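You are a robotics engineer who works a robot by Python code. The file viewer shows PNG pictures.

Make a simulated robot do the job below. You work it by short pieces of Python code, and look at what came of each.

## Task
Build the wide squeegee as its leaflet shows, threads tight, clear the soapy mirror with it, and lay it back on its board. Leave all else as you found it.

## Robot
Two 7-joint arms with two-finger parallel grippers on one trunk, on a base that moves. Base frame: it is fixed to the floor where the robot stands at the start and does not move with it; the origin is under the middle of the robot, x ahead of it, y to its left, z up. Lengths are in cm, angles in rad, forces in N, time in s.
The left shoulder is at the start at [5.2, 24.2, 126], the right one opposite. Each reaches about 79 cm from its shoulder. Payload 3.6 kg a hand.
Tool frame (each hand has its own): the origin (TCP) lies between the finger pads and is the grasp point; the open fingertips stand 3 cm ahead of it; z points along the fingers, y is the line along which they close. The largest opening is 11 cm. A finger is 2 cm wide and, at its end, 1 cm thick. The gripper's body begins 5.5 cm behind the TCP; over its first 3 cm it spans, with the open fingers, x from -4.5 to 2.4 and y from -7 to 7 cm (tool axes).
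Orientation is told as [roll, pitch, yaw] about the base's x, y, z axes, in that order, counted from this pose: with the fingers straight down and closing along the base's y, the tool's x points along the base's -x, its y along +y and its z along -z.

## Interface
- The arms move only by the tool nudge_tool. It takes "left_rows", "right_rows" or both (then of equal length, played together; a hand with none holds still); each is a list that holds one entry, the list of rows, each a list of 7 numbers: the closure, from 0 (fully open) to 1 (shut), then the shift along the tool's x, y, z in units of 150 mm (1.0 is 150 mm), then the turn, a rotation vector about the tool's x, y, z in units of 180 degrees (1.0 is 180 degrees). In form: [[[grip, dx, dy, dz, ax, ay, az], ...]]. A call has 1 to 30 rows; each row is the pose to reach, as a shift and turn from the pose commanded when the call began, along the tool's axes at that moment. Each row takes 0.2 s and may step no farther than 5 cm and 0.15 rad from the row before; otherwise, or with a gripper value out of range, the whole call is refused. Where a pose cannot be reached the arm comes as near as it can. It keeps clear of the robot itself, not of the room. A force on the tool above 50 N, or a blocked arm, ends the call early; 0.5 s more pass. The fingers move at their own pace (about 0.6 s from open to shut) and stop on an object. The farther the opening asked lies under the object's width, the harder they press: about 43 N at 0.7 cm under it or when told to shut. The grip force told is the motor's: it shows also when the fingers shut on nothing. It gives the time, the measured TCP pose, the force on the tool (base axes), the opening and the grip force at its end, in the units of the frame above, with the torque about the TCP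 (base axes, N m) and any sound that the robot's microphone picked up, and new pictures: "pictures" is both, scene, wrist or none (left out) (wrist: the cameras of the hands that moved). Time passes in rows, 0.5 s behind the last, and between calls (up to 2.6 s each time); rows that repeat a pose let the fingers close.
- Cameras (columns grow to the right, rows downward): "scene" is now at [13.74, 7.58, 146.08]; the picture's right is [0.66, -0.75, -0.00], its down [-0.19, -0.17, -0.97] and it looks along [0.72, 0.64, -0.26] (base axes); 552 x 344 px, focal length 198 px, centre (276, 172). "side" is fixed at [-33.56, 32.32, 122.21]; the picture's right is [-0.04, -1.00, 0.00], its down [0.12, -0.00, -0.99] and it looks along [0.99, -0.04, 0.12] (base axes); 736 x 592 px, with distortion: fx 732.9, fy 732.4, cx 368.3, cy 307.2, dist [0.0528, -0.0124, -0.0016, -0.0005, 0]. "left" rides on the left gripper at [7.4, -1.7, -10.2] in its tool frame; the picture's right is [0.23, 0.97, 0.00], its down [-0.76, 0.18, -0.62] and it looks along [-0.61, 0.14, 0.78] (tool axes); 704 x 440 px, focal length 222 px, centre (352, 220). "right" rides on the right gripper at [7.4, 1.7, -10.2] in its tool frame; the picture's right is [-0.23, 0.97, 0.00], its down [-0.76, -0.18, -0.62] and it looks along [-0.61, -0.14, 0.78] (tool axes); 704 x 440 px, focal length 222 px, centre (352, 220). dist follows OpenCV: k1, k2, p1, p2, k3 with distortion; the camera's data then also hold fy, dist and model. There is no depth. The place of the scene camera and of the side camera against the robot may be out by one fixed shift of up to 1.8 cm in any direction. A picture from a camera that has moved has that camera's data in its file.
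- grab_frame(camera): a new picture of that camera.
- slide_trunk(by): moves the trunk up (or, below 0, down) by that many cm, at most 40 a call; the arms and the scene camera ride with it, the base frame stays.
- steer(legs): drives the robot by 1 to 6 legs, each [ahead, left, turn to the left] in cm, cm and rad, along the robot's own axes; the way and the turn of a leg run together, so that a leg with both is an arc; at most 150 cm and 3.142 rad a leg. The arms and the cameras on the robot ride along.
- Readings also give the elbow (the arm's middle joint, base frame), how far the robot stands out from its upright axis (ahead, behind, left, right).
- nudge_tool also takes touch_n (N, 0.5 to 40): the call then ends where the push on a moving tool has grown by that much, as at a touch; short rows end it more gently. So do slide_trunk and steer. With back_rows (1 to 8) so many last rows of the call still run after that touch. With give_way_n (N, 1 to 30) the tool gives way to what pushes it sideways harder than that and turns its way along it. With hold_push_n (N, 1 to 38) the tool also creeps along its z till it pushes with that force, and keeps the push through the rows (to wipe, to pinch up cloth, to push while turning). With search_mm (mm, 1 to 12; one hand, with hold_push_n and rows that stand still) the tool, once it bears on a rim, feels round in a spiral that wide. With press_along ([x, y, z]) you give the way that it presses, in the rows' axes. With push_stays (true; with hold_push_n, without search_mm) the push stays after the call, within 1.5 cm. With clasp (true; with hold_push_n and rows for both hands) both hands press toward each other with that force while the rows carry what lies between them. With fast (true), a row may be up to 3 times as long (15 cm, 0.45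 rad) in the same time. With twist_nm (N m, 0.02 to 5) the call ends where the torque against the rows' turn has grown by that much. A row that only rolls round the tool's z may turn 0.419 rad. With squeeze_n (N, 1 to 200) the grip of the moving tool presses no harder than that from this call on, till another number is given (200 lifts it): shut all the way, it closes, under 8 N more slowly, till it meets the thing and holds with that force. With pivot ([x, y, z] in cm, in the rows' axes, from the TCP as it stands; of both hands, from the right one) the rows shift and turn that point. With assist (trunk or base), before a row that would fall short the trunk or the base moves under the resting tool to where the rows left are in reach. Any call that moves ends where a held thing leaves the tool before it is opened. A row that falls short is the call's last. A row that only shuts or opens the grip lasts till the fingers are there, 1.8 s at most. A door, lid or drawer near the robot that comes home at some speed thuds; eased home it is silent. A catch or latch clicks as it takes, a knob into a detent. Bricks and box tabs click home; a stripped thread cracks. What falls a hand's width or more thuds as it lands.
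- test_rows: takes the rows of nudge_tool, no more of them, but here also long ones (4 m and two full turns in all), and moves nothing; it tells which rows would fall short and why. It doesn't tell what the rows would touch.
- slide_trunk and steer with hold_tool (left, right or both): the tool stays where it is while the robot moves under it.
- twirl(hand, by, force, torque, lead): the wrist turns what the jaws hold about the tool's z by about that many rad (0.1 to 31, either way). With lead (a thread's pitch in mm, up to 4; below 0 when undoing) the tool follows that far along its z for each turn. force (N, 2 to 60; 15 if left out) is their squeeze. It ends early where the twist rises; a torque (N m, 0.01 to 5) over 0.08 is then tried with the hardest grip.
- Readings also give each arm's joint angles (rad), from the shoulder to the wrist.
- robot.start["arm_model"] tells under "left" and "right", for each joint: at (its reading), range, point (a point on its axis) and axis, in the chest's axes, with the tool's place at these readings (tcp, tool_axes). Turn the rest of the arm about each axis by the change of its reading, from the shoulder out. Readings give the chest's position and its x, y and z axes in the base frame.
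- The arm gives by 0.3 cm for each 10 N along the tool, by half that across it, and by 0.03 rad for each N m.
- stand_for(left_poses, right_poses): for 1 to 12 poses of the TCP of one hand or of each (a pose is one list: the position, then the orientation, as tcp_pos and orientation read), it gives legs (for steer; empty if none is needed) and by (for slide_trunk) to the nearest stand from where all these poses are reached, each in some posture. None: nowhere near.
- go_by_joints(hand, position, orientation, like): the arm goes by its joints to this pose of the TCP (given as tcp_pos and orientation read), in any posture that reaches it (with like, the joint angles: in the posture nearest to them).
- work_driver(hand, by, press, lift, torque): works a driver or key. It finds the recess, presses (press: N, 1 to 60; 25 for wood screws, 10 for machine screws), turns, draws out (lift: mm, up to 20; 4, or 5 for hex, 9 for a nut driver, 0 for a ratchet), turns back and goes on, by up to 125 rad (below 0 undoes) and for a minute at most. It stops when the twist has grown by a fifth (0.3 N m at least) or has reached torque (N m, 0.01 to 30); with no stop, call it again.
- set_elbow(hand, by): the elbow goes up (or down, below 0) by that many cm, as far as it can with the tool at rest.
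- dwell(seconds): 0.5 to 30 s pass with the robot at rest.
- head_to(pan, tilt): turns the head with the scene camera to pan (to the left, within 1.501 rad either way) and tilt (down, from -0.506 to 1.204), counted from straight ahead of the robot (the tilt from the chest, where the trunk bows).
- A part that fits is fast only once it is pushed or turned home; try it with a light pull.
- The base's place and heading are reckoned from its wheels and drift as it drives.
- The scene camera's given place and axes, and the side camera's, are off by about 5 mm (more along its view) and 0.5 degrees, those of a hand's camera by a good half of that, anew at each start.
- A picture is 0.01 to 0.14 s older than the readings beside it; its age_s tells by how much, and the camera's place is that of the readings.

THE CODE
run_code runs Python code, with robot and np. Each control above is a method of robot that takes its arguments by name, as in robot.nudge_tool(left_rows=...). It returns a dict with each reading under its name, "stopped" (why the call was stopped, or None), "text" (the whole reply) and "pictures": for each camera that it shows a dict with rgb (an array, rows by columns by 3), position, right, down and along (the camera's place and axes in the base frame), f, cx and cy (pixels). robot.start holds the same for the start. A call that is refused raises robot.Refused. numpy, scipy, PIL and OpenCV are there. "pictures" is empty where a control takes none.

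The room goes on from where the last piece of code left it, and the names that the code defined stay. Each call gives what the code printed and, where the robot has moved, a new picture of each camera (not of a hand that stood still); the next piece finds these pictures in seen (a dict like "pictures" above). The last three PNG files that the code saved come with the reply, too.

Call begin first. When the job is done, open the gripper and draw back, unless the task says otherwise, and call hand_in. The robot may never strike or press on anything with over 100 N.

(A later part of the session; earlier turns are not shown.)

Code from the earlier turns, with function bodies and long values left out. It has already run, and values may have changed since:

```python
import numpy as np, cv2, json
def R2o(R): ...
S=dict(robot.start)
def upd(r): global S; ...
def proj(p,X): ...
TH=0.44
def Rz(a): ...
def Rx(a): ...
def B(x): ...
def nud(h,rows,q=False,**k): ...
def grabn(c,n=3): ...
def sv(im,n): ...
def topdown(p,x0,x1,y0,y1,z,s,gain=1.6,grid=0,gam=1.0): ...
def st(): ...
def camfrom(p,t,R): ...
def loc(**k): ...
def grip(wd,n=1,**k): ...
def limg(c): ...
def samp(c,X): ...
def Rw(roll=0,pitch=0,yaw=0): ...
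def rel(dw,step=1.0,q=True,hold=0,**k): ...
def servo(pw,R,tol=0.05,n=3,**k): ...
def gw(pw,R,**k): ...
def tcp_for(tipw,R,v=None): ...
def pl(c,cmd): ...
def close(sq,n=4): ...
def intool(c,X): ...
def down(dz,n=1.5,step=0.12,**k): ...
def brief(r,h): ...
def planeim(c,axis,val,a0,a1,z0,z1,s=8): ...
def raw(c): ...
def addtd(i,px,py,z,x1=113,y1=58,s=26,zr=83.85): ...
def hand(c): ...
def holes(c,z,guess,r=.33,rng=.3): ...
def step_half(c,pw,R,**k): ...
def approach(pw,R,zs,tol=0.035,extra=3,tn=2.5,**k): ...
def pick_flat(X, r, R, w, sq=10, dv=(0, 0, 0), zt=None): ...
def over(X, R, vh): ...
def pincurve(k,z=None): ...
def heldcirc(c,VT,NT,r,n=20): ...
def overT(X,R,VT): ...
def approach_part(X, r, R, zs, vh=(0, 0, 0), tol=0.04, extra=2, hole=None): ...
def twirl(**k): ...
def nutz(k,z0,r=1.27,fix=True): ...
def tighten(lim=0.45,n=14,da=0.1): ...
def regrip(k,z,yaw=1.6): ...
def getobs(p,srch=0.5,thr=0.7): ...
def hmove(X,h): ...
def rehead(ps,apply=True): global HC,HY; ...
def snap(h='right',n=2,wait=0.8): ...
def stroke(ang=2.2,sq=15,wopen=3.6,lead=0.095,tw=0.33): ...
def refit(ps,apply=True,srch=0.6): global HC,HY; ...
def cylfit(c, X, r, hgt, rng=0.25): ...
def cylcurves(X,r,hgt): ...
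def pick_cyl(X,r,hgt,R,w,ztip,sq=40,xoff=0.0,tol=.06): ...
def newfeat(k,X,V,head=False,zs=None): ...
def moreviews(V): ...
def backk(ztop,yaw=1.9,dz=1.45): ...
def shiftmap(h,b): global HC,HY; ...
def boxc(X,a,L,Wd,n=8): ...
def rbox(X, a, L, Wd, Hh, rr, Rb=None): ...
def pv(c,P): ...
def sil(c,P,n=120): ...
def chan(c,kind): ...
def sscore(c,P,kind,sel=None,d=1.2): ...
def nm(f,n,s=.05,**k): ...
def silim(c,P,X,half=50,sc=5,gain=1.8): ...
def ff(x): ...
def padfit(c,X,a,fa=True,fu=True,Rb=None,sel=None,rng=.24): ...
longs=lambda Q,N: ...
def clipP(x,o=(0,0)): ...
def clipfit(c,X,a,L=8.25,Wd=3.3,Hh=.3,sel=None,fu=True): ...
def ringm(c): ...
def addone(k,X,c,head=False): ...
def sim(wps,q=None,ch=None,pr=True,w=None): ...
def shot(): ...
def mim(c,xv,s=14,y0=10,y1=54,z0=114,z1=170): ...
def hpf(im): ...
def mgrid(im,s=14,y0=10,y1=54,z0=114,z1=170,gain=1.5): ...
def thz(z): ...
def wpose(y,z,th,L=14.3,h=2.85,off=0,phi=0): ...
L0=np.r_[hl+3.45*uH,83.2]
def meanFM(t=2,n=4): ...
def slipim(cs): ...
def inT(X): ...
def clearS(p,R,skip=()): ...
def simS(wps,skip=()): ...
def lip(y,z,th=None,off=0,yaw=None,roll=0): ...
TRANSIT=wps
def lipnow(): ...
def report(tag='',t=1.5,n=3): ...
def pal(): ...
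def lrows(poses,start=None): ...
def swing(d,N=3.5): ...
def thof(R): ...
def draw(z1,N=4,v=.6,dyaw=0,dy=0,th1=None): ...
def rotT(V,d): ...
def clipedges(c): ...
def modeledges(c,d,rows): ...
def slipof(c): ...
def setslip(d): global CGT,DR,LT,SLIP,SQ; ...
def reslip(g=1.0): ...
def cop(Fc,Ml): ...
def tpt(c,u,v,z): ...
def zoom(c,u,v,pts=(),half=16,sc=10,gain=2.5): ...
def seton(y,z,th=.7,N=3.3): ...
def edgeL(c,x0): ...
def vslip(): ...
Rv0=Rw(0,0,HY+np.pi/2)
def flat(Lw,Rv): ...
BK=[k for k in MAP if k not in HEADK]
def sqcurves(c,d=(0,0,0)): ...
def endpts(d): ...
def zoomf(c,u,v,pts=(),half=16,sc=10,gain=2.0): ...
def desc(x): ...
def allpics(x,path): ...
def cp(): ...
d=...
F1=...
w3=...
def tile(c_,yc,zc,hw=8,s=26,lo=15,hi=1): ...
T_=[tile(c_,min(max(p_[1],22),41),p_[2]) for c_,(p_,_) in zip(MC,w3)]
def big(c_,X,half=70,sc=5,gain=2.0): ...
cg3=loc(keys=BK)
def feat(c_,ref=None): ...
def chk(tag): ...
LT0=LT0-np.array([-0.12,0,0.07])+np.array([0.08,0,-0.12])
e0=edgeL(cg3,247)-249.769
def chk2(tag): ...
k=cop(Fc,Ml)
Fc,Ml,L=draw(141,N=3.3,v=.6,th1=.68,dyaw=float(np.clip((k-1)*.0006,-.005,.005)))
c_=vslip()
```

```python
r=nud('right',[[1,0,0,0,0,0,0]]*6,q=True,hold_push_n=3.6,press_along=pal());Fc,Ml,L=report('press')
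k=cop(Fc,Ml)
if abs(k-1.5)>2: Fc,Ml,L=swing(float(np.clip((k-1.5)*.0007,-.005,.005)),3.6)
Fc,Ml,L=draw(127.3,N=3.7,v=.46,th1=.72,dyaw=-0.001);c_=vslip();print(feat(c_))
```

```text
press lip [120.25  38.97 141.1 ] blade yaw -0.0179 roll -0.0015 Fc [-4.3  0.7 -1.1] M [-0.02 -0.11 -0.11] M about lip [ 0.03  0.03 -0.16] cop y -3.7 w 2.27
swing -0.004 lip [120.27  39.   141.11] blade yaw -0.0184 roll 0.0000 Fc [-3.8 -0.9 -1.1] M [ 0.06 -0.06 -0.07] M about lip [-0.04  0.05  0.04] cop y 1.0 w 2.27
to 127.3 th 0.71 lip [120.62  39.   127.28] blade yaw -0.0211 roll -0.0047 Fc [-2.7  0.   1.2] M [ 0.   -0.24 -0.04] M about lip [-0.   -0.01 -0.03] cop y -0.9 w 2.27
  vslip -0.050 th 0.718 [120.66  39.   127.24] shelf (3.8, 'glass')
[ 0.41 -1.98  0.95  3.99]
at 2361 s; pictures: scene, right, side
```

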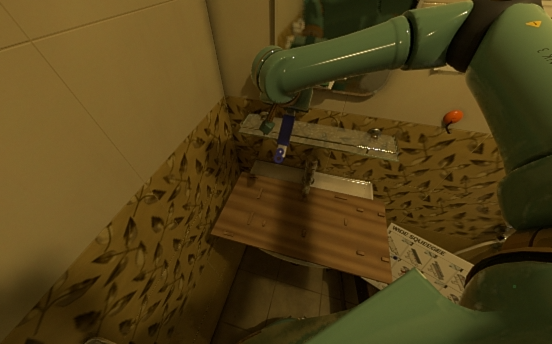

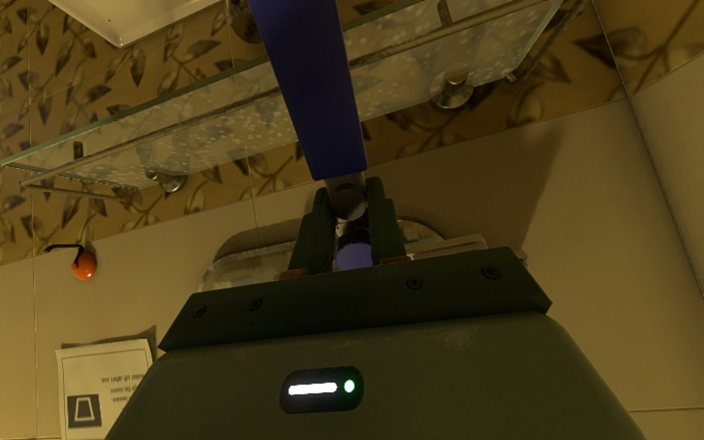

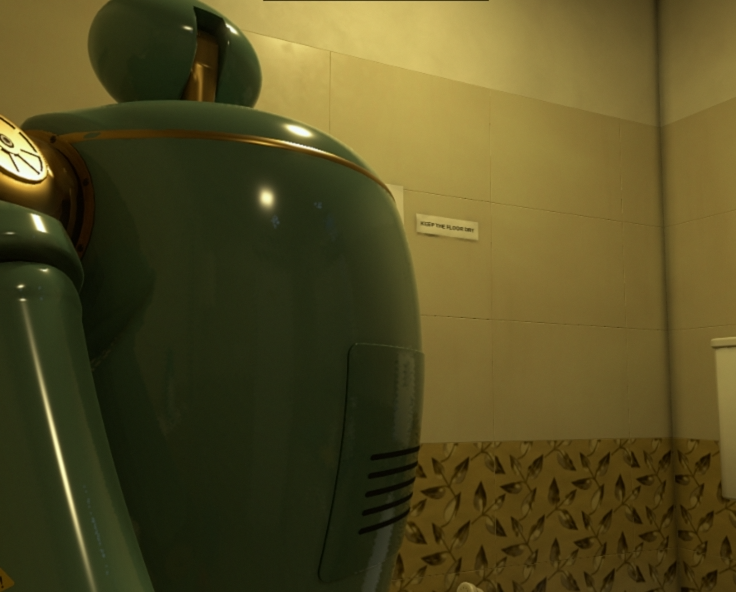

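```python
Fc,Ml,L=draw(123.5,N=3.4,v=.3,th1=.88);c_=vslip();print(feat(c_))
k=cop(Fc,Ml)
Fc,Ml,L=draw(119.6,N=3.4,v=.3,th1=.98,dyaw=float(np.clip((k+2)*.0005,-.004,.004)));c_=vslip();print(feat(c_))
r=rel([-3,0,0.5],0.6)
c_=vslip();print(feat(c_));print(st())
```

```text
to 123.5 th 0.88 lip [121.05  38.96 123.59] blade yaw -0.0203 roll -0.0066 Fc [-3.5  0.   1.9] M [-0.01 -0.31 -0.04] M about lip [-0.01  0.01 -0.03] cop y -0.8 w 2.27
  vslip -0.087 th 0.845 [120.74  38.97 123.98] shelf (3.9, 'glass')
[ 0.18 -3.    0.94  6.77]
to 119.6 th 0.99 lip [120.93  39.   119.49] blade yaw -0.0186 roll -0.0101 Fc [-3.4 -0.5  0.8] M [ 0.02 -0.12 -0.07] M about lip [-0.01  0.02  0.01] cop y 0.2 w 2.27
  vslip -0.108 th 0.967 [120.79  39.01 119.71] shelf (2.5, 'glass')
[ 0.45 -4.38  0.93  8.36]
  vslip -0.107 th 0.975 [118.25  38.94 119.99] shelf (4.3, 'glass')
[ 0.61 -4.24  0.92  8.27]
tcp [105.77  39.32 114.72] [ 0.018 -0.487 -0.072] F [-0.72  0.12 -3.4 ] w 2.27 elb [ 99.84  11.85 137.99] q [ 1.82  0.76 -1.92  1.88  1.74 -1.79  2.5 ] (6.0, 'fing', 'glass')
None
at 2373 s; pictures: scene, right, side
```

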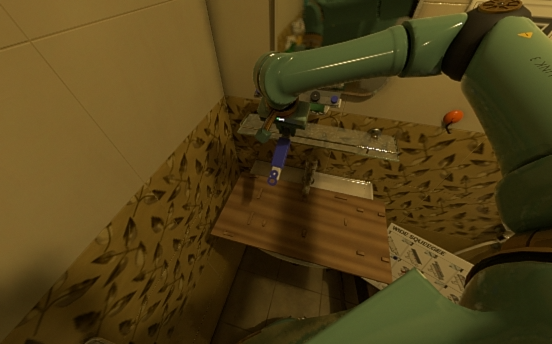

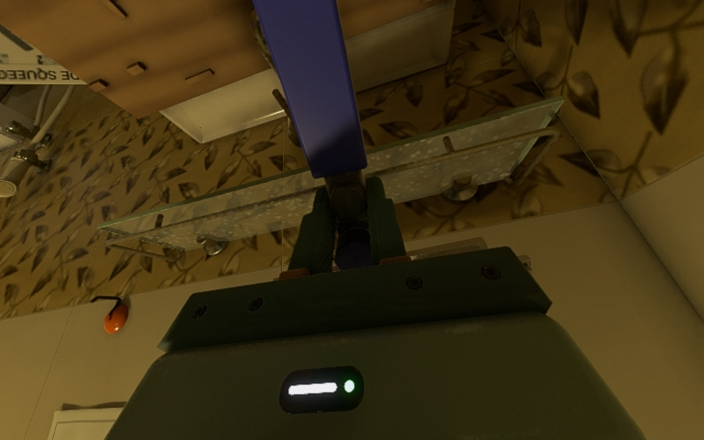

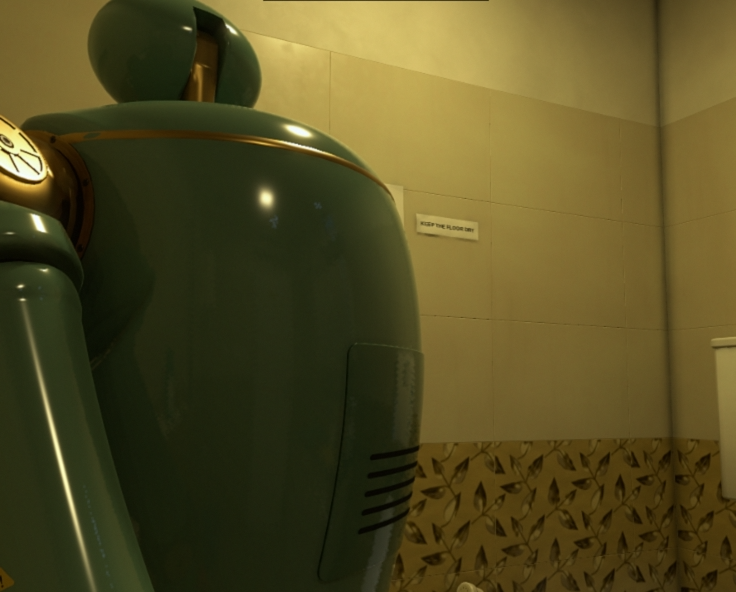

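```python
w_=[lip(38,129,.88,off=4),lip(31,145,.72,off=4),lip(23,162.3,.68,off=3)]
o=sim(w_);simS(w_)
assert min(x[0][0] for x in o)>2.5 and max(x[1] for x in o)<0.3
for p_,R_ in w_:
    r=gw(p_,R_,step=1.5,astep=0.07);assert not r['stopped']
c_=vslip();print(feat(c_))
Fc,Ml,L=seton(23,162.3,th=.68,N=3.0)
c_=vslip();print(feat(c_));print(st())
```

```text
[104.5  38.3 122.6] clr (13.4, 'fing', 'glass') err 0.00 mg 0.42 [ 2.02  0.79 -1.92  1.99  1.88 -1.93  2.58] elb [ 99.  10. 142.]
[105.7  31.3 136.8] clr (13.5, 'fing', 'wallF') err 0.00 mg 0.44 [ 2.38  0.95 -1.9   2.07  2.13 -2.2   2.52] elb [ 96.   3. 147.]
[107.   23.3 153.6] clr (12.1, 'fing', 'wallF') err 0.00 mg 0.24 [ 2.73  0.96 -1.88  1.74  2.46 -2.51  2.27] elb [ 92.  -1. 152.]
  squeegee [104.5  38.3 122.6] (2.0, 'wallF')
  squeegee [105.7  31.3 136.8] (3.7, 'wallF')
  squeegee [107.   23.3 153.6] (2.7, 'wallF')
  vslip -0.143 th 0.649 [117.09  23.01 162.94] shelf (22.0, 'rail')
[-0.46 -3.96  0.92 10.81]
right W [109.69  23.33 153.7 ] ori [ 0.062 -0.743 -0.083] F [-1.66  0.01 -2.5 ] M [0.04 0.04 0.09] w 2.27 elb [ 93.  -0. 151.] ["stopped in row 11 (right hand): the force on the tool changed by as much as was asked; the commanded pose now lies on the row's line, as far along as the tool got"]
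press lip [120.05  23.03 162.33] blade yaw -0.0065 roll 0.0055 Fc [-2.1 -0.  -0.3] M [-0.01 -0.03  0.24] M about lip [-0.03 -0.    0.25] cop y 11.9 w 2.27
swing 0.007 lip [120.07  22.96 162.28] blade yaw -0.0065 roll 0.0055 Fc [-1.7  0.1 -0.2] M [-0.    0.01  0.05] M about lip [-0.    0.02  0.04] cop y 2.5 w 2.27
  vslip -0.140 th 0.683 [120.1   22.95 162.26] shelf (22.0, 'rail')
[-0.41 -4.04  0.93 10.6 ]
tcp [109.72  23.28 153.66] [ 0.06  -0.745 -0.084] F [-1.71  0.36 -2.7 ] w 2.27 elb [ 92.98  -0.32 151.03] q [ 2.65  0.96 -1.83  1.63  2.4  -2.47  2.16] (9.4, 'fing', 'wallF')
None
at 2393 s; pictures: scene, right, side
```

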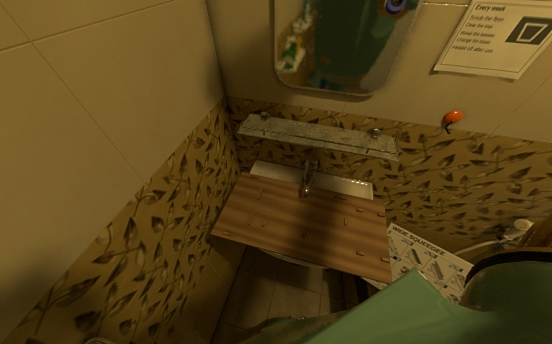

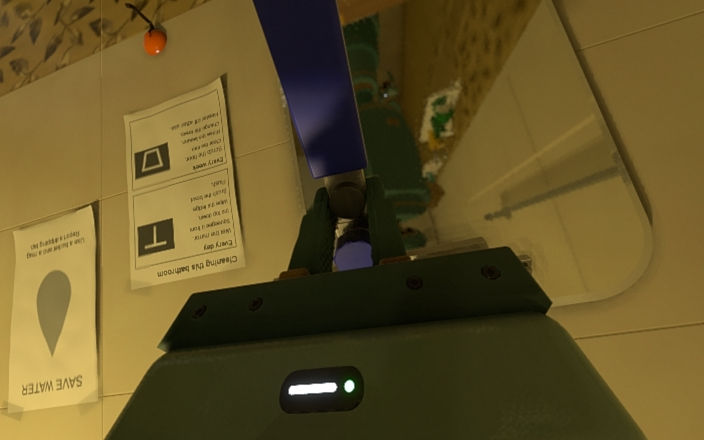

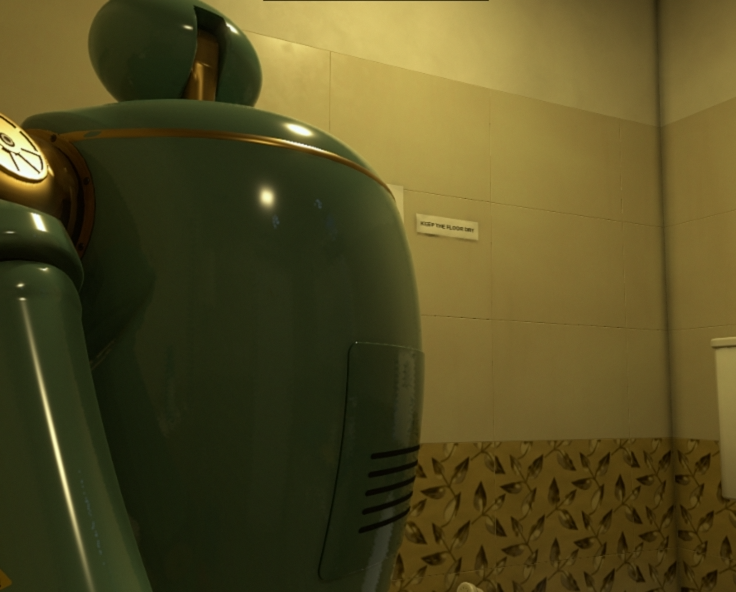

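```python
for z_ in (152,141,130):
    k=cop(Fc,Ml)
    Fc,Ml,L=draw(z_,N=3.2,v=.6,th1=.70 if z_>135 else .78,dyaw=float(np.clip((k-0)*.0006,-.005,.005)));c_=vslip();print(feat(c_))
print(st())
```

```text
to 152.0 th 0.69 lip [120.01  22.73 152.09] blade yaw -0.0105 roll 0.0043 Fc [-3.3  0.3  1.3] M [-0.1  -0.27 -0.19] M about lip [-0.08  0.03 -0.21] cop y -6.2 w 2.27
  vslip -0.132 th 0.702 [120.08  22.75 152.02] shelf (22.0, 'rail')
[-0.08 -4.3   0.94 10.01]
to 141.0 th 0.70 lip [120.26  22.85 140.79] blade yaw -0.0162 roll 0.0006 Fc [-2.2 -0.1  0.4] M [-0.06 -0.14 -0.12] M about lip [-0.07 -0.04 -0.1 ] cop y -4.6 w 2.27
  vslip -0.157 th 0.684 [120.02  22.85 141.02] shelf (12.4, 'glass')
[ 0.2  -4.79  0.95 11.8 ]
to 130.0 th 0.77 lip [120.14  22.83 130.12] blade yaw -0.0174 roll 0.0020 Fc [-2.8 -0.2  1.1] M [-0.02 -0.21 -0.06] M about lip [-0.04  0.01 -0.02] cop y -0.6 w 2.27
  vslip -0.161 th 0.769 [120.1   22.83 130.16] shelf (7.3, 'glass')
[ 0.35 -5.16  0.95 12.14]
tcp [109.05  23.25 122.52] [ 0.047 -0.637 -0.084] F [-2.09 -0.45 -3.1 ] w 2.27 elb [ 95.81  -5.41 137.85] q [ 2.09  1.33 -1.96  2.23  1.69 -1.92  2.29] (10.1, 'fing', 'wallF')
None
at 2411 s; pictures: scene, right, side
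```

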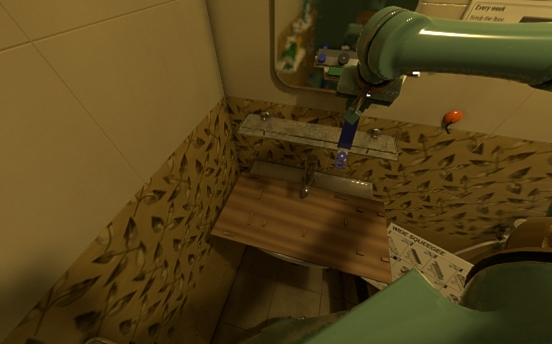

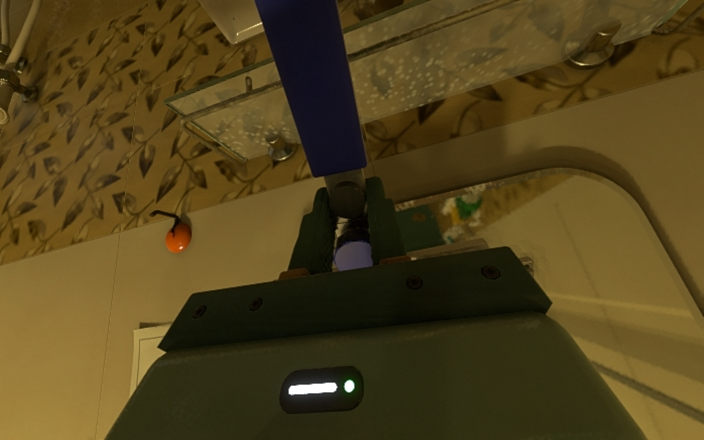

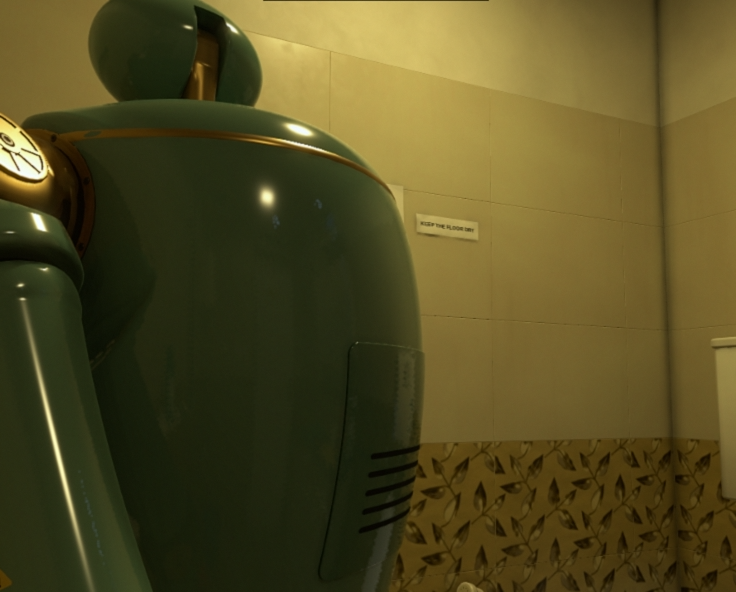

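```python
Fc,Ml,L=draw(124,N=3.4,v=.35,th1=.88,dyaw=0.0005);c_=vslip();print(feat(c_))
k=cop(Fc,Ml)
Fc,Ml,L=draw(119.3,N=3.4,v=.3,th1=.99,dyaw=float(np.clip((k+0.5)*.0005,-.004,.004)));c_=vslip();print(feat(c_))
r=rel([-3,0,0.5],0.6)
c_=vslip();print(feat(c_));print(st())
```

```text
to 124.0 th 0.88 lip [120.34  22.72 123.98] blade yaw -0.0192 roll 0.0040 Fc [-2.7  0.5  0.6] M [-0.02 -0.05 -0.1 ] M about lip [-0.    0.06 -0.14] cop y -5.3 w 2.27
  vslip -0.147 th 0.899 [120.48  22.71 123.77] shelf (4.9, 'glass')
[ 0.42 -6.    0.92 11.14]
to 119.3 th 0.98 lip [120.62  22.97 119.4 ] blade yaw -0.0140 roll 0.0002 Fc [-2.6 -0.   0.3] M [-0.02 -0.03  0.01] M about lip [-0.03  0.01  0.02] cop y 0.9 w 2.27
  vslip -0.158 th 0.973 [120.55  22.98 119.53] shelf (2.6, 'glass')
[ 0.53 -6.31  0.93 11.92]
  vslip -0.154 th 0.986 [117.71  22.74 119.77] shelf (4.6, 'glass')
[ 0.79 -6.3   0.93 11.64]
tcp [105.26  23.12 114.68] [ 0.029 -0.428 -0.071] F [ 0.77 -0.25 -2.9 ] w 2.27 elb [ 95.79  -5.46 135.89] q [ 1.92  1.34 -1.99  2.26  1.67 -1.77  2.29] (6.1, 'fing', 'glass')
None
at 2425 s; pictures: scene, right, side
```

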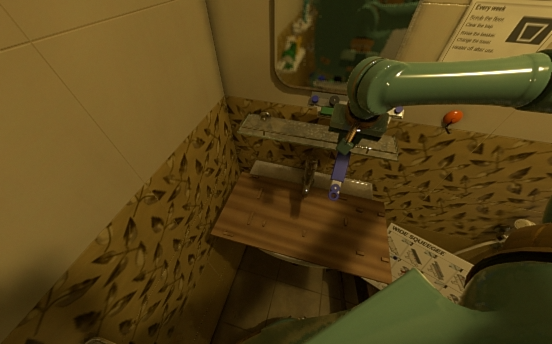

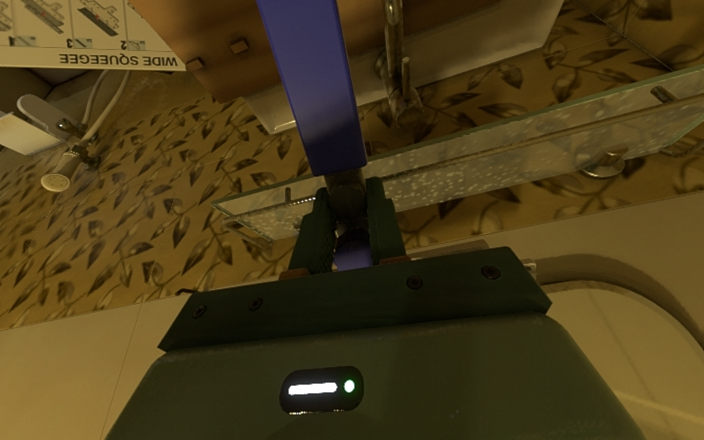

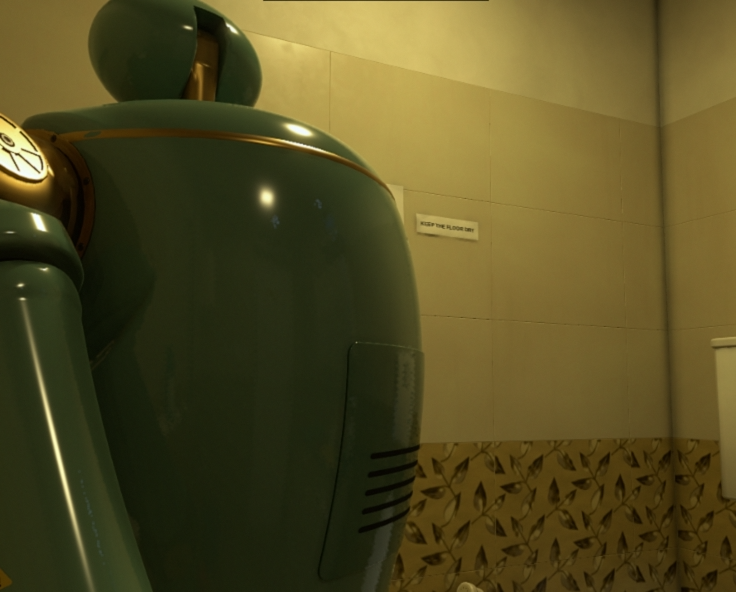

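```python
def campose(cw,pit,yaw):
    R_=Rw(0,pit,yaw);return np.array(cw,float)-R_@np.array([7.4,1.7,-10.2]),R_
VR=campose([92.5,17,128],-.8,.42);VL=campose([92,46,134],-.8,-.45)
w_=[lip(24,126,.9,off=7),VR,([101,32,129],Rw(0,-.8,0)),VL]
o=sim(w_);simS(w_)
```

```text
[101.4  24.3 119.9] clr (12.6, 'fing', 'glass') err 0.00 mg 0.10 [ 2.08  1.28 -1.98  2.41  1.85 -1.99  2.54] elb [ 96.  -4. 138.]
[104.6  20.5 126.2] clr (13.5, 'fing', 'wallF') err 0.42 mg 0.02 [ 2.19  1.67 -1.86  2.49  1.58 -1.72  1.65] elb [ 90. -13. 133.]
[101  32 129] clr (15.1, 'fing', 'wallF') err 0.24 mg 0.20 [ 2.32  0.88 -2.04  2.32  1.98 -2.14  2.77] elb [ 97.   5. 147.]
[102.5  39.  132.2] clr (7.5, 'fore', 'rail') err 0.01 mg 0.02 [ 2.4   0.41 -2.23  1.79  2.35 -2.13  2.98] elb [ 92.  17. 154.]
  squeegee [101.4  24.3 119.9] (2.9, 'wallF')
  squeegee [104.6  20.5 126.2] (1.7, 'wallF')
  squeegee [101.  32. 129.] (2.5, 'wallF')
  squeegee [102.5  39.  132.2] (3.8, 'wallF')
at 2425 s; pictures: none, as the robot has not moved
```

```python
mk=np.zeros((440,704),'u1')
cv2.fillPoly(mk,[np.array([(245,0),(348,0),(372,170),(392,175),(412,240),(520,235),(560,305),(660,440),(95,440),(150,340),(185,285),(280,262),(305,185)])],1)
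def seenp(p_,R_,pts):
    c0_=camfrom(cg3,B(p_),Rz(TH)@R_);ok=True
    for X_ in pts:
        u_,v_=proj(c0_,B(X_))
        if not(20<u_<684 and 10<v_<430) or mk[int(v_),int(u_)]: return False
    return True
rng=np.random.default_rng(0)
def search(pts,yr,zr,n=1500):
    out=[]
    for i in range(n):
        cw=[rng.uniform(89,98),rng.uniform(*yr),rng.uniform(*zr)];pit=rng.uniform(-1.1,-.45);yw=rng.uniform(-.6,.6);ro_=rng.uniform(-.7,.7)
        R_=Rz(yw)@Rx(ro_)@Rw(0,pit,0);p_=np.array(cw)-R_@np.array([7.4,1.7,-10.2])
        if not seenp(p_,R_,pts): continue
        cs_=clearS(p_,R_)
        if cs_[0]<3.0: continue
        o=sim([(p_,R_)],pr=False)[0]
        if o[1]<.1 and o[0][0]>4: out.append((round(o[2],2),np.round(cw,1),round(pit,2),round(yw,2),round(ro_,2),cs_,o[0],p_,R_))
        if len(out)>=25: break
    out.sort(key=lambda x:-x[0])
    for x in out[:5]: print(x[:7])
    return out
SR=search([(120.4,y_,z_) for y_ in (17,24) for z_ in (120,126)],(16,19),(126,130))
SL=search([(120.4,y_,z_) for y_ in (40,45.5) for z_ in (129,136)],(46,49),(133,139))
```

```text
(np.float64(0.1), array([ 96.4,  16.7, 129.4]), -0.98, -0.02, -0.52, (3.3, 'wallF'), (9.0, 'fing', 'glass'))
(np.float64(0.04), array([ 94.8,  19. , 128.7]), -1.03, -0.05, -0.35, (5.0, 'wallF'), (9.1, 'fing', 'glass'))
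(np.float64(0.02), array([ 97.3,  17.3, 127.8]), -1.09, -0.05, 0.01, (3.6, 'wallF'), (8.9, 'fing', 'glass'))
(np.float64(0.02), array([ 95. ,  16.2, 128.2]), -0.94, -0.13, -0.18, (3.2, 'wallF'), (8.7, 'fing', 'glass'))
(np.float64(0.02), array([ 94.6,  17.4, 129. ]), -1.0, -0.2, -0.48, (3.1, 'wallF'), (9.1, 'fing', 'glass'))
(np.float64(0.04), array([ 91. ,  46.8, 138. ]), -1.02, -0.42, -0.11, (6.2, 'rail'), (4.4, 'fore', 'rail'))
(np.float64(0.04), array([ 93.7,  46.1, 136.1]), -0.97, -0.44, -0.08, (3.1, 'wallF'), (5.6, 'fore', 'rail'))
(np.float64(0.02), array([ 93.4,  47.8, 138.7]), -0.66, -0.59, 0.34, (3.1, 'wallF'), (9.1, 'fing', 'glass'))
(np.float64(0.02), array([ 93.4,  47.4, 137.3]), -1.04, -0.51, 0.12, (5.2, 'wallF'), (5.5, 'fore', 'rail'))
(np.float64(0.02), array([ 91.3,  46.5, 135.8]), -1.05, -0.53, 0.03, (6.8, 'wallF'), (5.5, 'fore', 'rail'))
at 2425 s; pictures: none, as the robot has not moved
```

```python
w_=[lip(27,126,.95,off=5),([99,34,123],Rw(0,-.35,.3)),TRANSIT[3],TRANSIT[2],TRANSIT[1],flat([96.5,55.5,92],Rv0)]
o=sim(w_);simS(w_)
print(R2o(flat(L0,Rv0)[1]),flat(L0,Rv0)[0])
```

```text
[103.1  27.3 120.5] clr (12.2, 'fing', 'glass') err 0.00 mg 0.25 [ 2.08  1.17 -1.97  2.26  1.9  -1.93  2.47] elb [ 97.  -1. 139.]
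[ 99  34 123] clr (14.2, 'fing', 'glass') err 0.00 mg 0.33 [ 2.06  0.99 -1.84  2.19  2.06 -1.84  2.17] elb [ 99.   4. 142.]
[ 95  36 123] clr (15.4, 'upper', 'wallF') err 0.00 mg 0.28 [ 2.01  0.95 -1.76  2.23  2.09 -1.78  1.94] elb [ 99.   5. 141.]
[ 93  38 119] clr (14.3, 'upper', 'wallF') err 0.00 mg 0.49 [ 1.8   0.82 -1.66  2.03  2.31 -1.9   1.02] elb [100.  10. 138.]
[ 93  39 104] clr (9.5, 'body', 'glass') err 0.00 mg 0.58 [ 1.44  0.76 -1.71  1.94  1.85 -1.65  0.91] elb [100.  12. 129.]
[96.1 42.3 94.6] clr (7.4, 'body', 'glass') err 0.00 mg 0.82 [ 1.28  0.51 -1.74  1.46  1.83 -1.64  0.71] elb [ 98.  18. 124.]
  squeegee [103.1  27.3 120.5] (2.7, 'wallF')
  squeegee [ 99.  34. 123.] (4.8, 'wallF')
  squeegee [ 95.  36. 123.] (5.3, 'wallF')
  squeegee [ 93.  38. 119.] (7.6, 'wallF')
  squeegee [ 93.  39. 104.] (4.4, 'glass')
  squeegee [96.1 42.3 94.6] (4.4, 'glass')
[-0.003  0.156  1.504] [98.083 43.072 85.83 ]
at 2425 s; pictures: none, as the robot has not moved
```

```python
for p_,R_ in w_:
    r=gw(p_,R_,step=1.5,astep=0.07);assert not r['stopped']
c_=vslip();print(feat(c_))
gw(*flat([98.4,56.2,86.2],Rv0),step=1.0)
c_=vslip();print(feat(c_))
c=loc(keys=BK);print(meanFM(1.5,3))
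sv(cv2.resize(np.clip(c['rgb'][0:290,220:560]*2.2,0,255).astype('u1'),None,fx=3,fy=3,interpolation=cv2.INTER_CUBIC),'a')
print(flat(L0,Rv0)[0],R2o(flat(L0,Rv0)[1]))
```

```text
vslip -0.182 th 0.556 [96.59 55.57 92.27] shelf (8.2, 'board')
[-0.18 -5.7   0.96 13.38]
  vslip -0.179 th 1.717 [98.37 56.46 86.23] shelf (3.0, 'board')
[-0.   -5.63  0.96 13.21]
Traceback (most recent call last):
  File "code32", line 20, in locp
    u,sc=match(cr,Xr,c,m['X'],srch=srch)
         ~~~~~^^^^^^^^^^^^^^^^^^^^^^^^^^
  File "code26", line 25, in match
    t=feat(patch(pr,Xr,half+.4,s))[12:-12,12:-12];im=feat(patch(p,X,half+srch+.4,s))[12:-12,12:-12]
      ~~~~^^^^^^^^^^^^^^^^^^^^^^^^
  File "code226", line 8, in feat
    a=chan(ref,'b').astype('f4');b=chan(c_,'b').astype('f4')
                                   ~~~~^^^^^^^^
  File "code137", line 19, in chan
    I=c['rgb'].astype(float);I=cv2.GaussianBlur(I,(0,0),.6)+4
      ~^^^^^^^
IndexError: only integers, slices (`:`), ellipsis (`...`), numpy.newaxis (`None`) and integer or boolean arrays are valid indices
at 2442 s; pictures: scene, right, side
```

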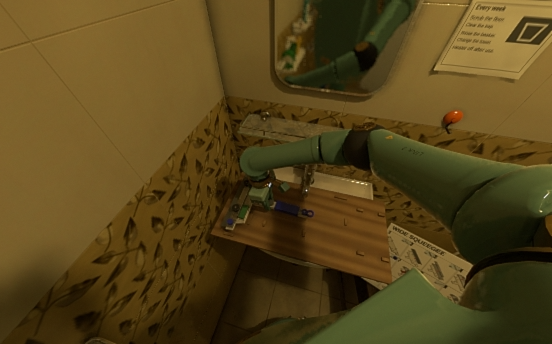

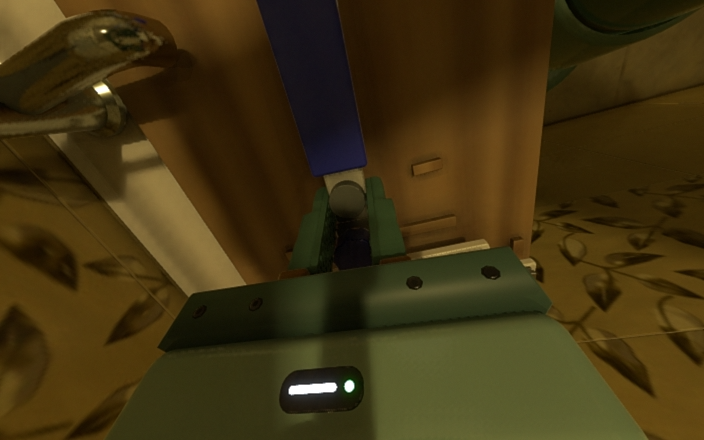

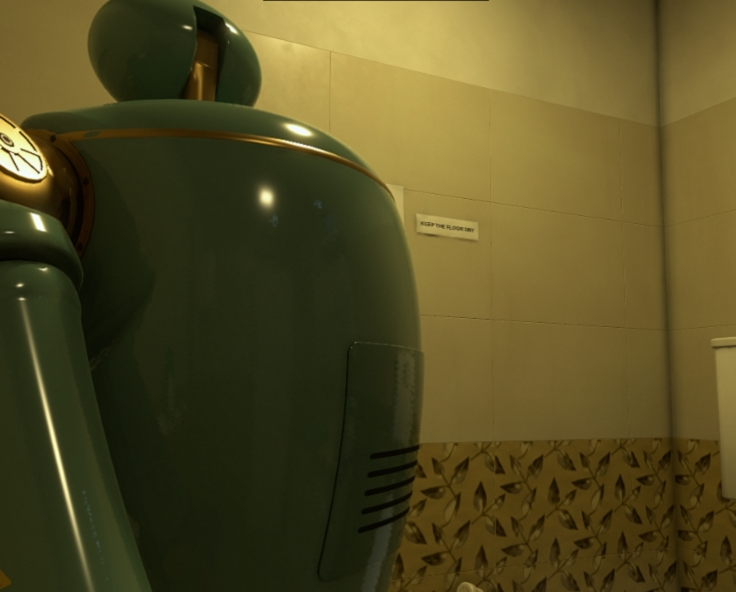

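```python
import linecache,ast
hfeat=feat
src=''.join(linecache.getlines('code26'))
for node in ast.parse(src).body:
    if isinstance(node,ast.FunctionDef) and node.name=='feat':
        s__=ast.get_source_segment(src,node);print(s__);exec(s__,globals())
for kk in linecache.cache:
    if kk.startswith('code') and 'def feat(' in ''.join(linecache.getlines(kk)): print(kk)
c=loc(keys=BK);print(meanFM(1.5,3))
print(flat(L0,Rv0)[0],R2o(flat(L0,Rv0)[1]))
```

```text
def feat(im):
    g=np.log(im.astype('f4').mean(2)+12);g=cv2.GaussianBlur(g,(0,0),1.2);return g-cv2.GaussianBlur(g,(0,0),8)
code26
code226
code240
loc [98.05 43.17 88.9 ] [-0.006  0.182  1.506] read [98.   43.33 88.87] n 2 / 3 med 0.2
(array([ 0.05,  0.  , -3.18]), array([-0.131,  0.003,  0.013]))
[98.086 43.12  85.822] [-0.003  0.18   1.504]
at 2444 s; pictures: scene, side
```

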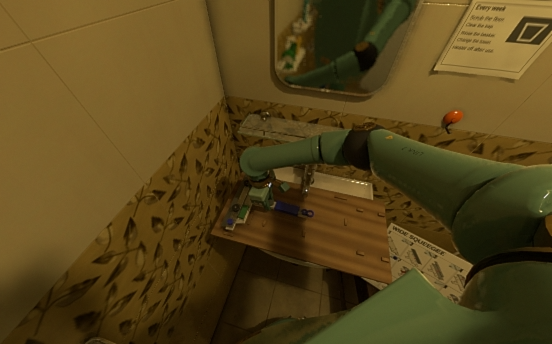

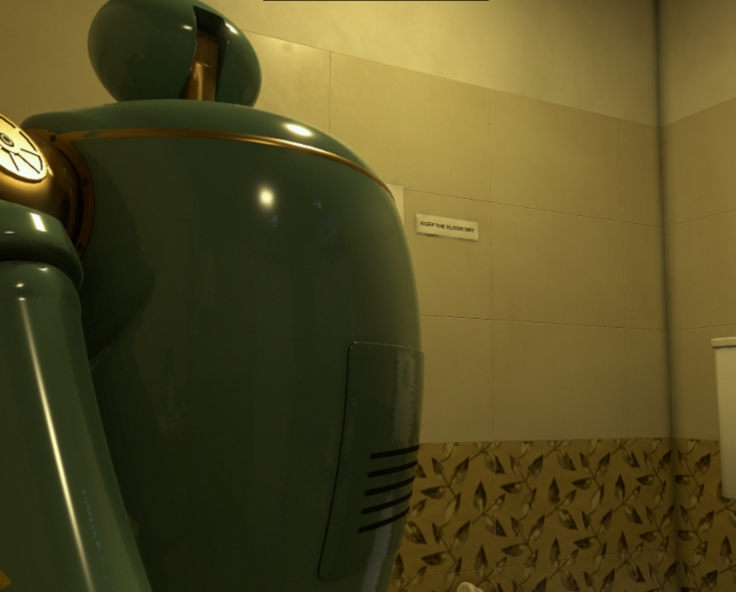

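```python
RS=flat(L0,Rv0)[1]
c=approach([98.13,43.2],RS,[87.6,86.9],tol=0.07,extra=2,keys=BK)
FF,MF=meanFM(3,6);print(FF,MF)
dF,dM,x,y,zz=cp()
for i in range(14):
    if dF[2]<0.8: d=[0,0,-0.1]
    elif np.hypot(x,y)<3.5: print('fingertips');break
    else: d=[0.04*np.clip(-x/6,-1,1),0.04*np.clip(-(y-8.5)/2.5,-1,1),0]
    rel(d,0.1)
    dF,dM,x,y,zz=cp()
    if np.hypot(*dF[:2])>3.5 or dF[2]>4 or zz[2]<85.95: break
```

```text
z 87.55 err [0.    0.104] [-0.003  0.001 -0.002] n 2 F [ 0.01 -0.22 -2.8 ]
 z 86.92 err [-0.046  0.026] [ 0.003 -0.002 -0.002] n 1 F [ 0.63 -0.3  -4.  ]
[ 0.17  0.03 -3.36] [-0.136  0.001  0.002]
[98.2  43.14 86.93] dF [-0.06 -0.05  0.04] dM [ 0.009  0.011 -0.009] cop -3.2 3.4
[98.2  43.09 86.91] dF [-0.33 -0.13 -0.04] dM [-0.019  0.006 -0.009] cop 0.8 -5.2
[98.18 43.22 86.87] dF [-0.33 -0.1  -0.07] dM [-0.002 -0.013 -0.005] cop 7.1 0.2
[98.03 43.23 86.59] dF [-0.23 -0.12  0.14] dM [-0.003  0.002 -0.012] cop 1.3 -0.0
[98.15 43.11 86.43] dF [-0.39  0.41  1.54] dM [ 0.058  0.091 -0.019] cop -5.3 3.1
[98.04 43.26 86.43] dF [-0.24 -0.15  0.15] dM [ 0.009 -0.004  0.001] cop 3.3 4.3
[98.08 43.27 86.23] dF [-0.22  0.02  0.21] dM [-0.01   0.002  0.008] cop 1.2 -3.5
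[98.25 43.27 86.18] dF [-0.13  0.44 -0.15] dM [-0.003  0.002 -0.055] cop 0.4 -4.7
[98.17 43.15 86.15] dF [-0.07 -0.02  0.22] dM [-0.006 -0.004  0.015] cop 1.9 -1.8
[98.24 43.34 85.97] dF [-0.29 -0.15  0.81] dM [ 0.063  0.041 -0.045] cop -4.2 8.2
[98.24 43.34 85.97] dF [-0.21 -0.2   0.63] dM [0.093 0.034 0.008] cop -4.6 15.6
[98.32 43.4  86.03] dF [-0.68 -0.65  2.53] dM [ 0.225 -0.024 -0.082] cop 1.6 9.5
[98.32 43.4  86.03] dF [-0.78 -0.75  2.52] dM [0.255 0.017 0.008] cop 0.1 10.9
[98.33 43.36 86.01] dF [-0.66  0.84  3.57] dM [0.32  0.045 0.025] cop -0.8 8.4
[98.28 43.16 85.99] dF [-1.46  0.71  1.92] dM [0.261 0.029 0.075] cop 0.4 12.7
at 2481 s; pictures: scene, right, side
```

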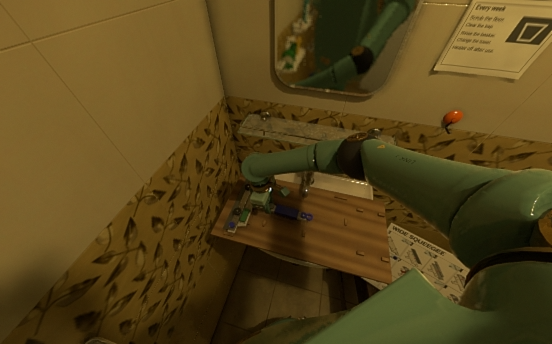

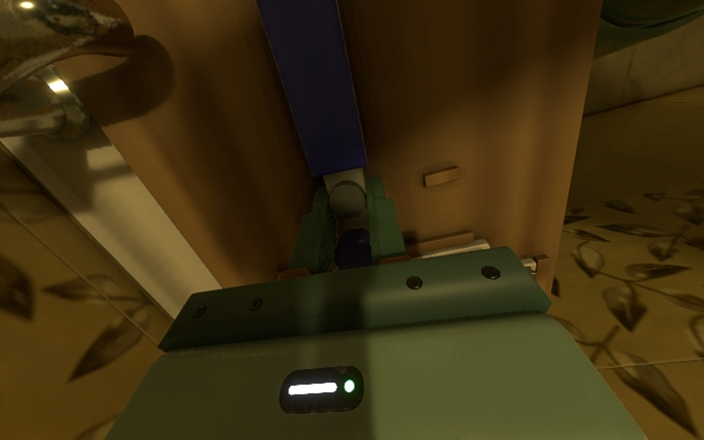

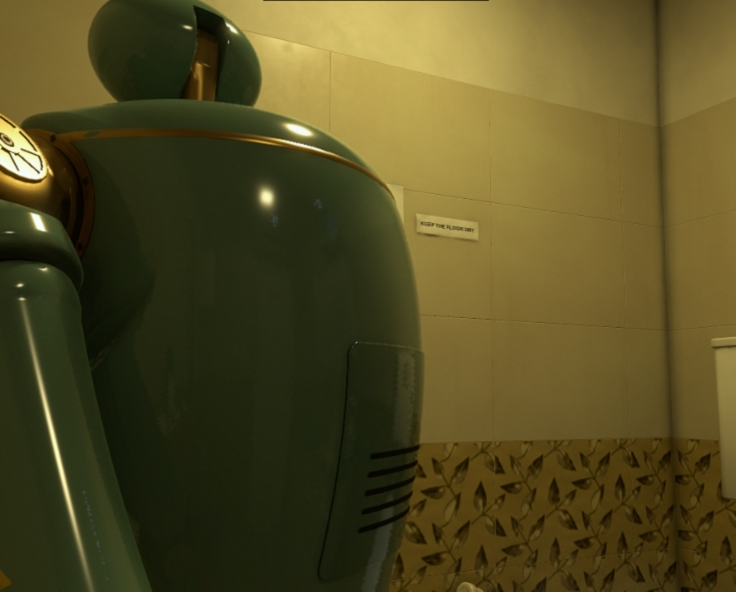

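```python
grip(3.2,4);cp()
grip(4.5,3)
r=rel([0,-0.7,4],1.0,touch_n=3)
r=rel([0,-1.0,4],2.0)
gw([97.68,41.86,97.5],Rw(0,0,1.195),step=2.0);grip(5.0,2)
F4=loc(keys=BK)
sv(np.hstack([topdown(x_,84,114,24,60,83.8,20,gain=1.8,grid=2,gam=.8) for x_ in [F1,F4]]),'a')
print(st())
```

```text
[98.29 43.09 86.03] dF [-0.2  -0.13  3.79] dM [ 0.131  0.02  -0.005] cop -0.4 3.5
loc [97.89 41.9  97.41] [0.003 0.002 1.194] read [97.85 41.93 97.41] n 6 / 6 med 0.25
tcp [97.85 41.93 97.41] [0.003 0.002 1.194] F [-0.4   0.08 -0.5 ] w 4.98 elb [ 98.98  14.54 125.6 ] q [ 1.31  0.66 -1.7   1.6   1.75 -1.51  0.96] (4.0, 'body', 'glass')
None
at 2490 s; pictures: scene, right, side, a.png
```

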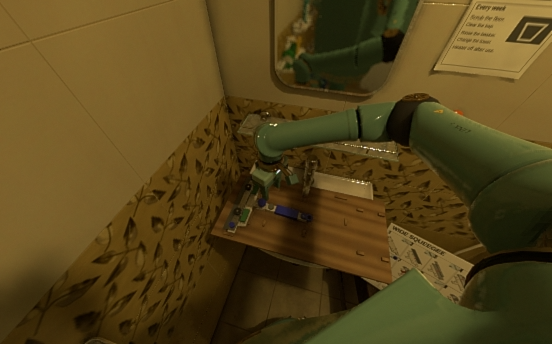

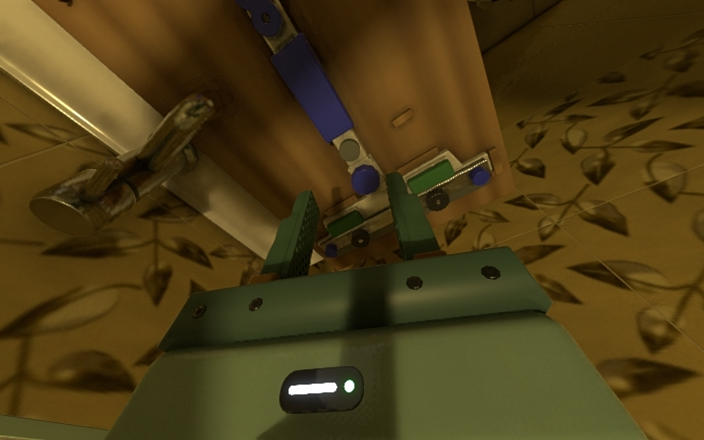

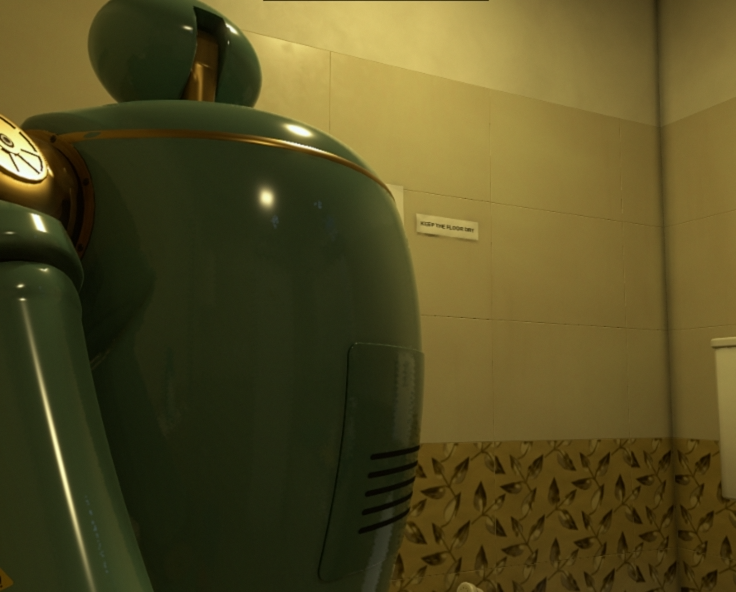

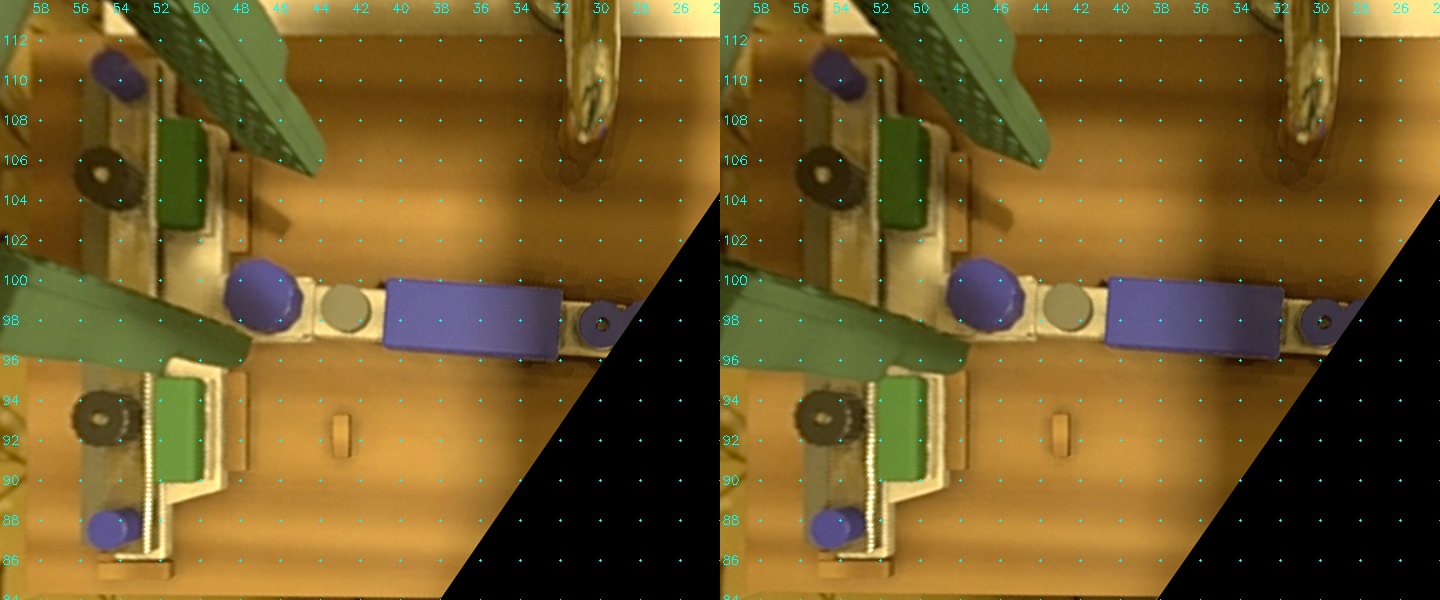

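```python
pre=[([96.88,40.92,99.37],Rw(0,0,0)),([97,38,104],Rw(0,-.2,.2)),([103,42,116],Rw(0,-.6,.1)),([110,43,125],Rw(0,-.9,.1))]
w4=[([113,42,129],Rw(0,-.9,.1))]+w3+[([113,25,129],Rw(0,-.9,.1)),([113,32,129],Rw(0,-.9,.1))]
o=sim(pre+w4,pr=False);print([(x[0][0],round(x[1],2),round(x[2],2)) for x in o])
assert min(x[0][0] for x in o)>2.5 and max(x[1] for x in o)<0.3
grip(0.5,4)
for p_,R_ in pre:
    r=gw(p_,R_,step=3.0);assert not r['stopped']
MD=[]
for (p_,R_) in w4:
    r=gw(p_,R_,step=2.5);assert not r['stopped']
    c_=shot();c_['rgb']=grabn('right',6)['rgb'];MD.append(c_)
T2=[tile(c_,min(max(p_[1],22),41),p_[2]) for c_,(p_,_) in zip(MD,w4)]
sv(np.vstack([np.hstack([T_[0],T_[1],T_[9]]),np.hstack([T2[1],T2[2],T2[10]])]),'a')
sv(np.vstack([np.hstack([T2[0],T2[3],T2[4]]),np.hstack([T2[5],T2[6],T2[7]])]),'b')
sv(np.vstack([np.hstack([T2[8],T2[9]]),np.hstack([T2[11],T2[12]])]),'c')
```

```text
[(4.1, np.float64(0.0), np.float64(0.78)), (8.6, np.float64(0.0), np.float64(0.53)), (7.9, np.float64(0.0), np.float64(0.48)), (8.9, np.float64(0.0), np.float64(0.59)), (5.9, np.float64(0.0), np.float64(0.73)), (5.9, np.float64(0.0), np.float64(0.84)), (5.4, np.float64(0.0), np.float64(0.75)), (5.9, np.float64(0.0), np.float64(0.66)), (7.4, np.float64(0.01), np.float64(0.54)), (6.9, np.float64(0.0), np.float64(0.44)), (6.9, np.float64(0.0), np.float64(0.33)), (5.9, np.float64(0.0), np.float64(0.42)), (5.9, np.float64(0.0), np.float64(0.54)), (5.9, np.float64(0.0), np.float64(0.37)), (5.9, np.float64(0.0), np.float64(0.25)), (5.9, np.float64(0.0), np.float64(0.32)), (5.9, np.float64(0.0), np.float64(0.46))]
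at 2524 s; pictures: scene, right, side, a.png, b.png, c.png
```

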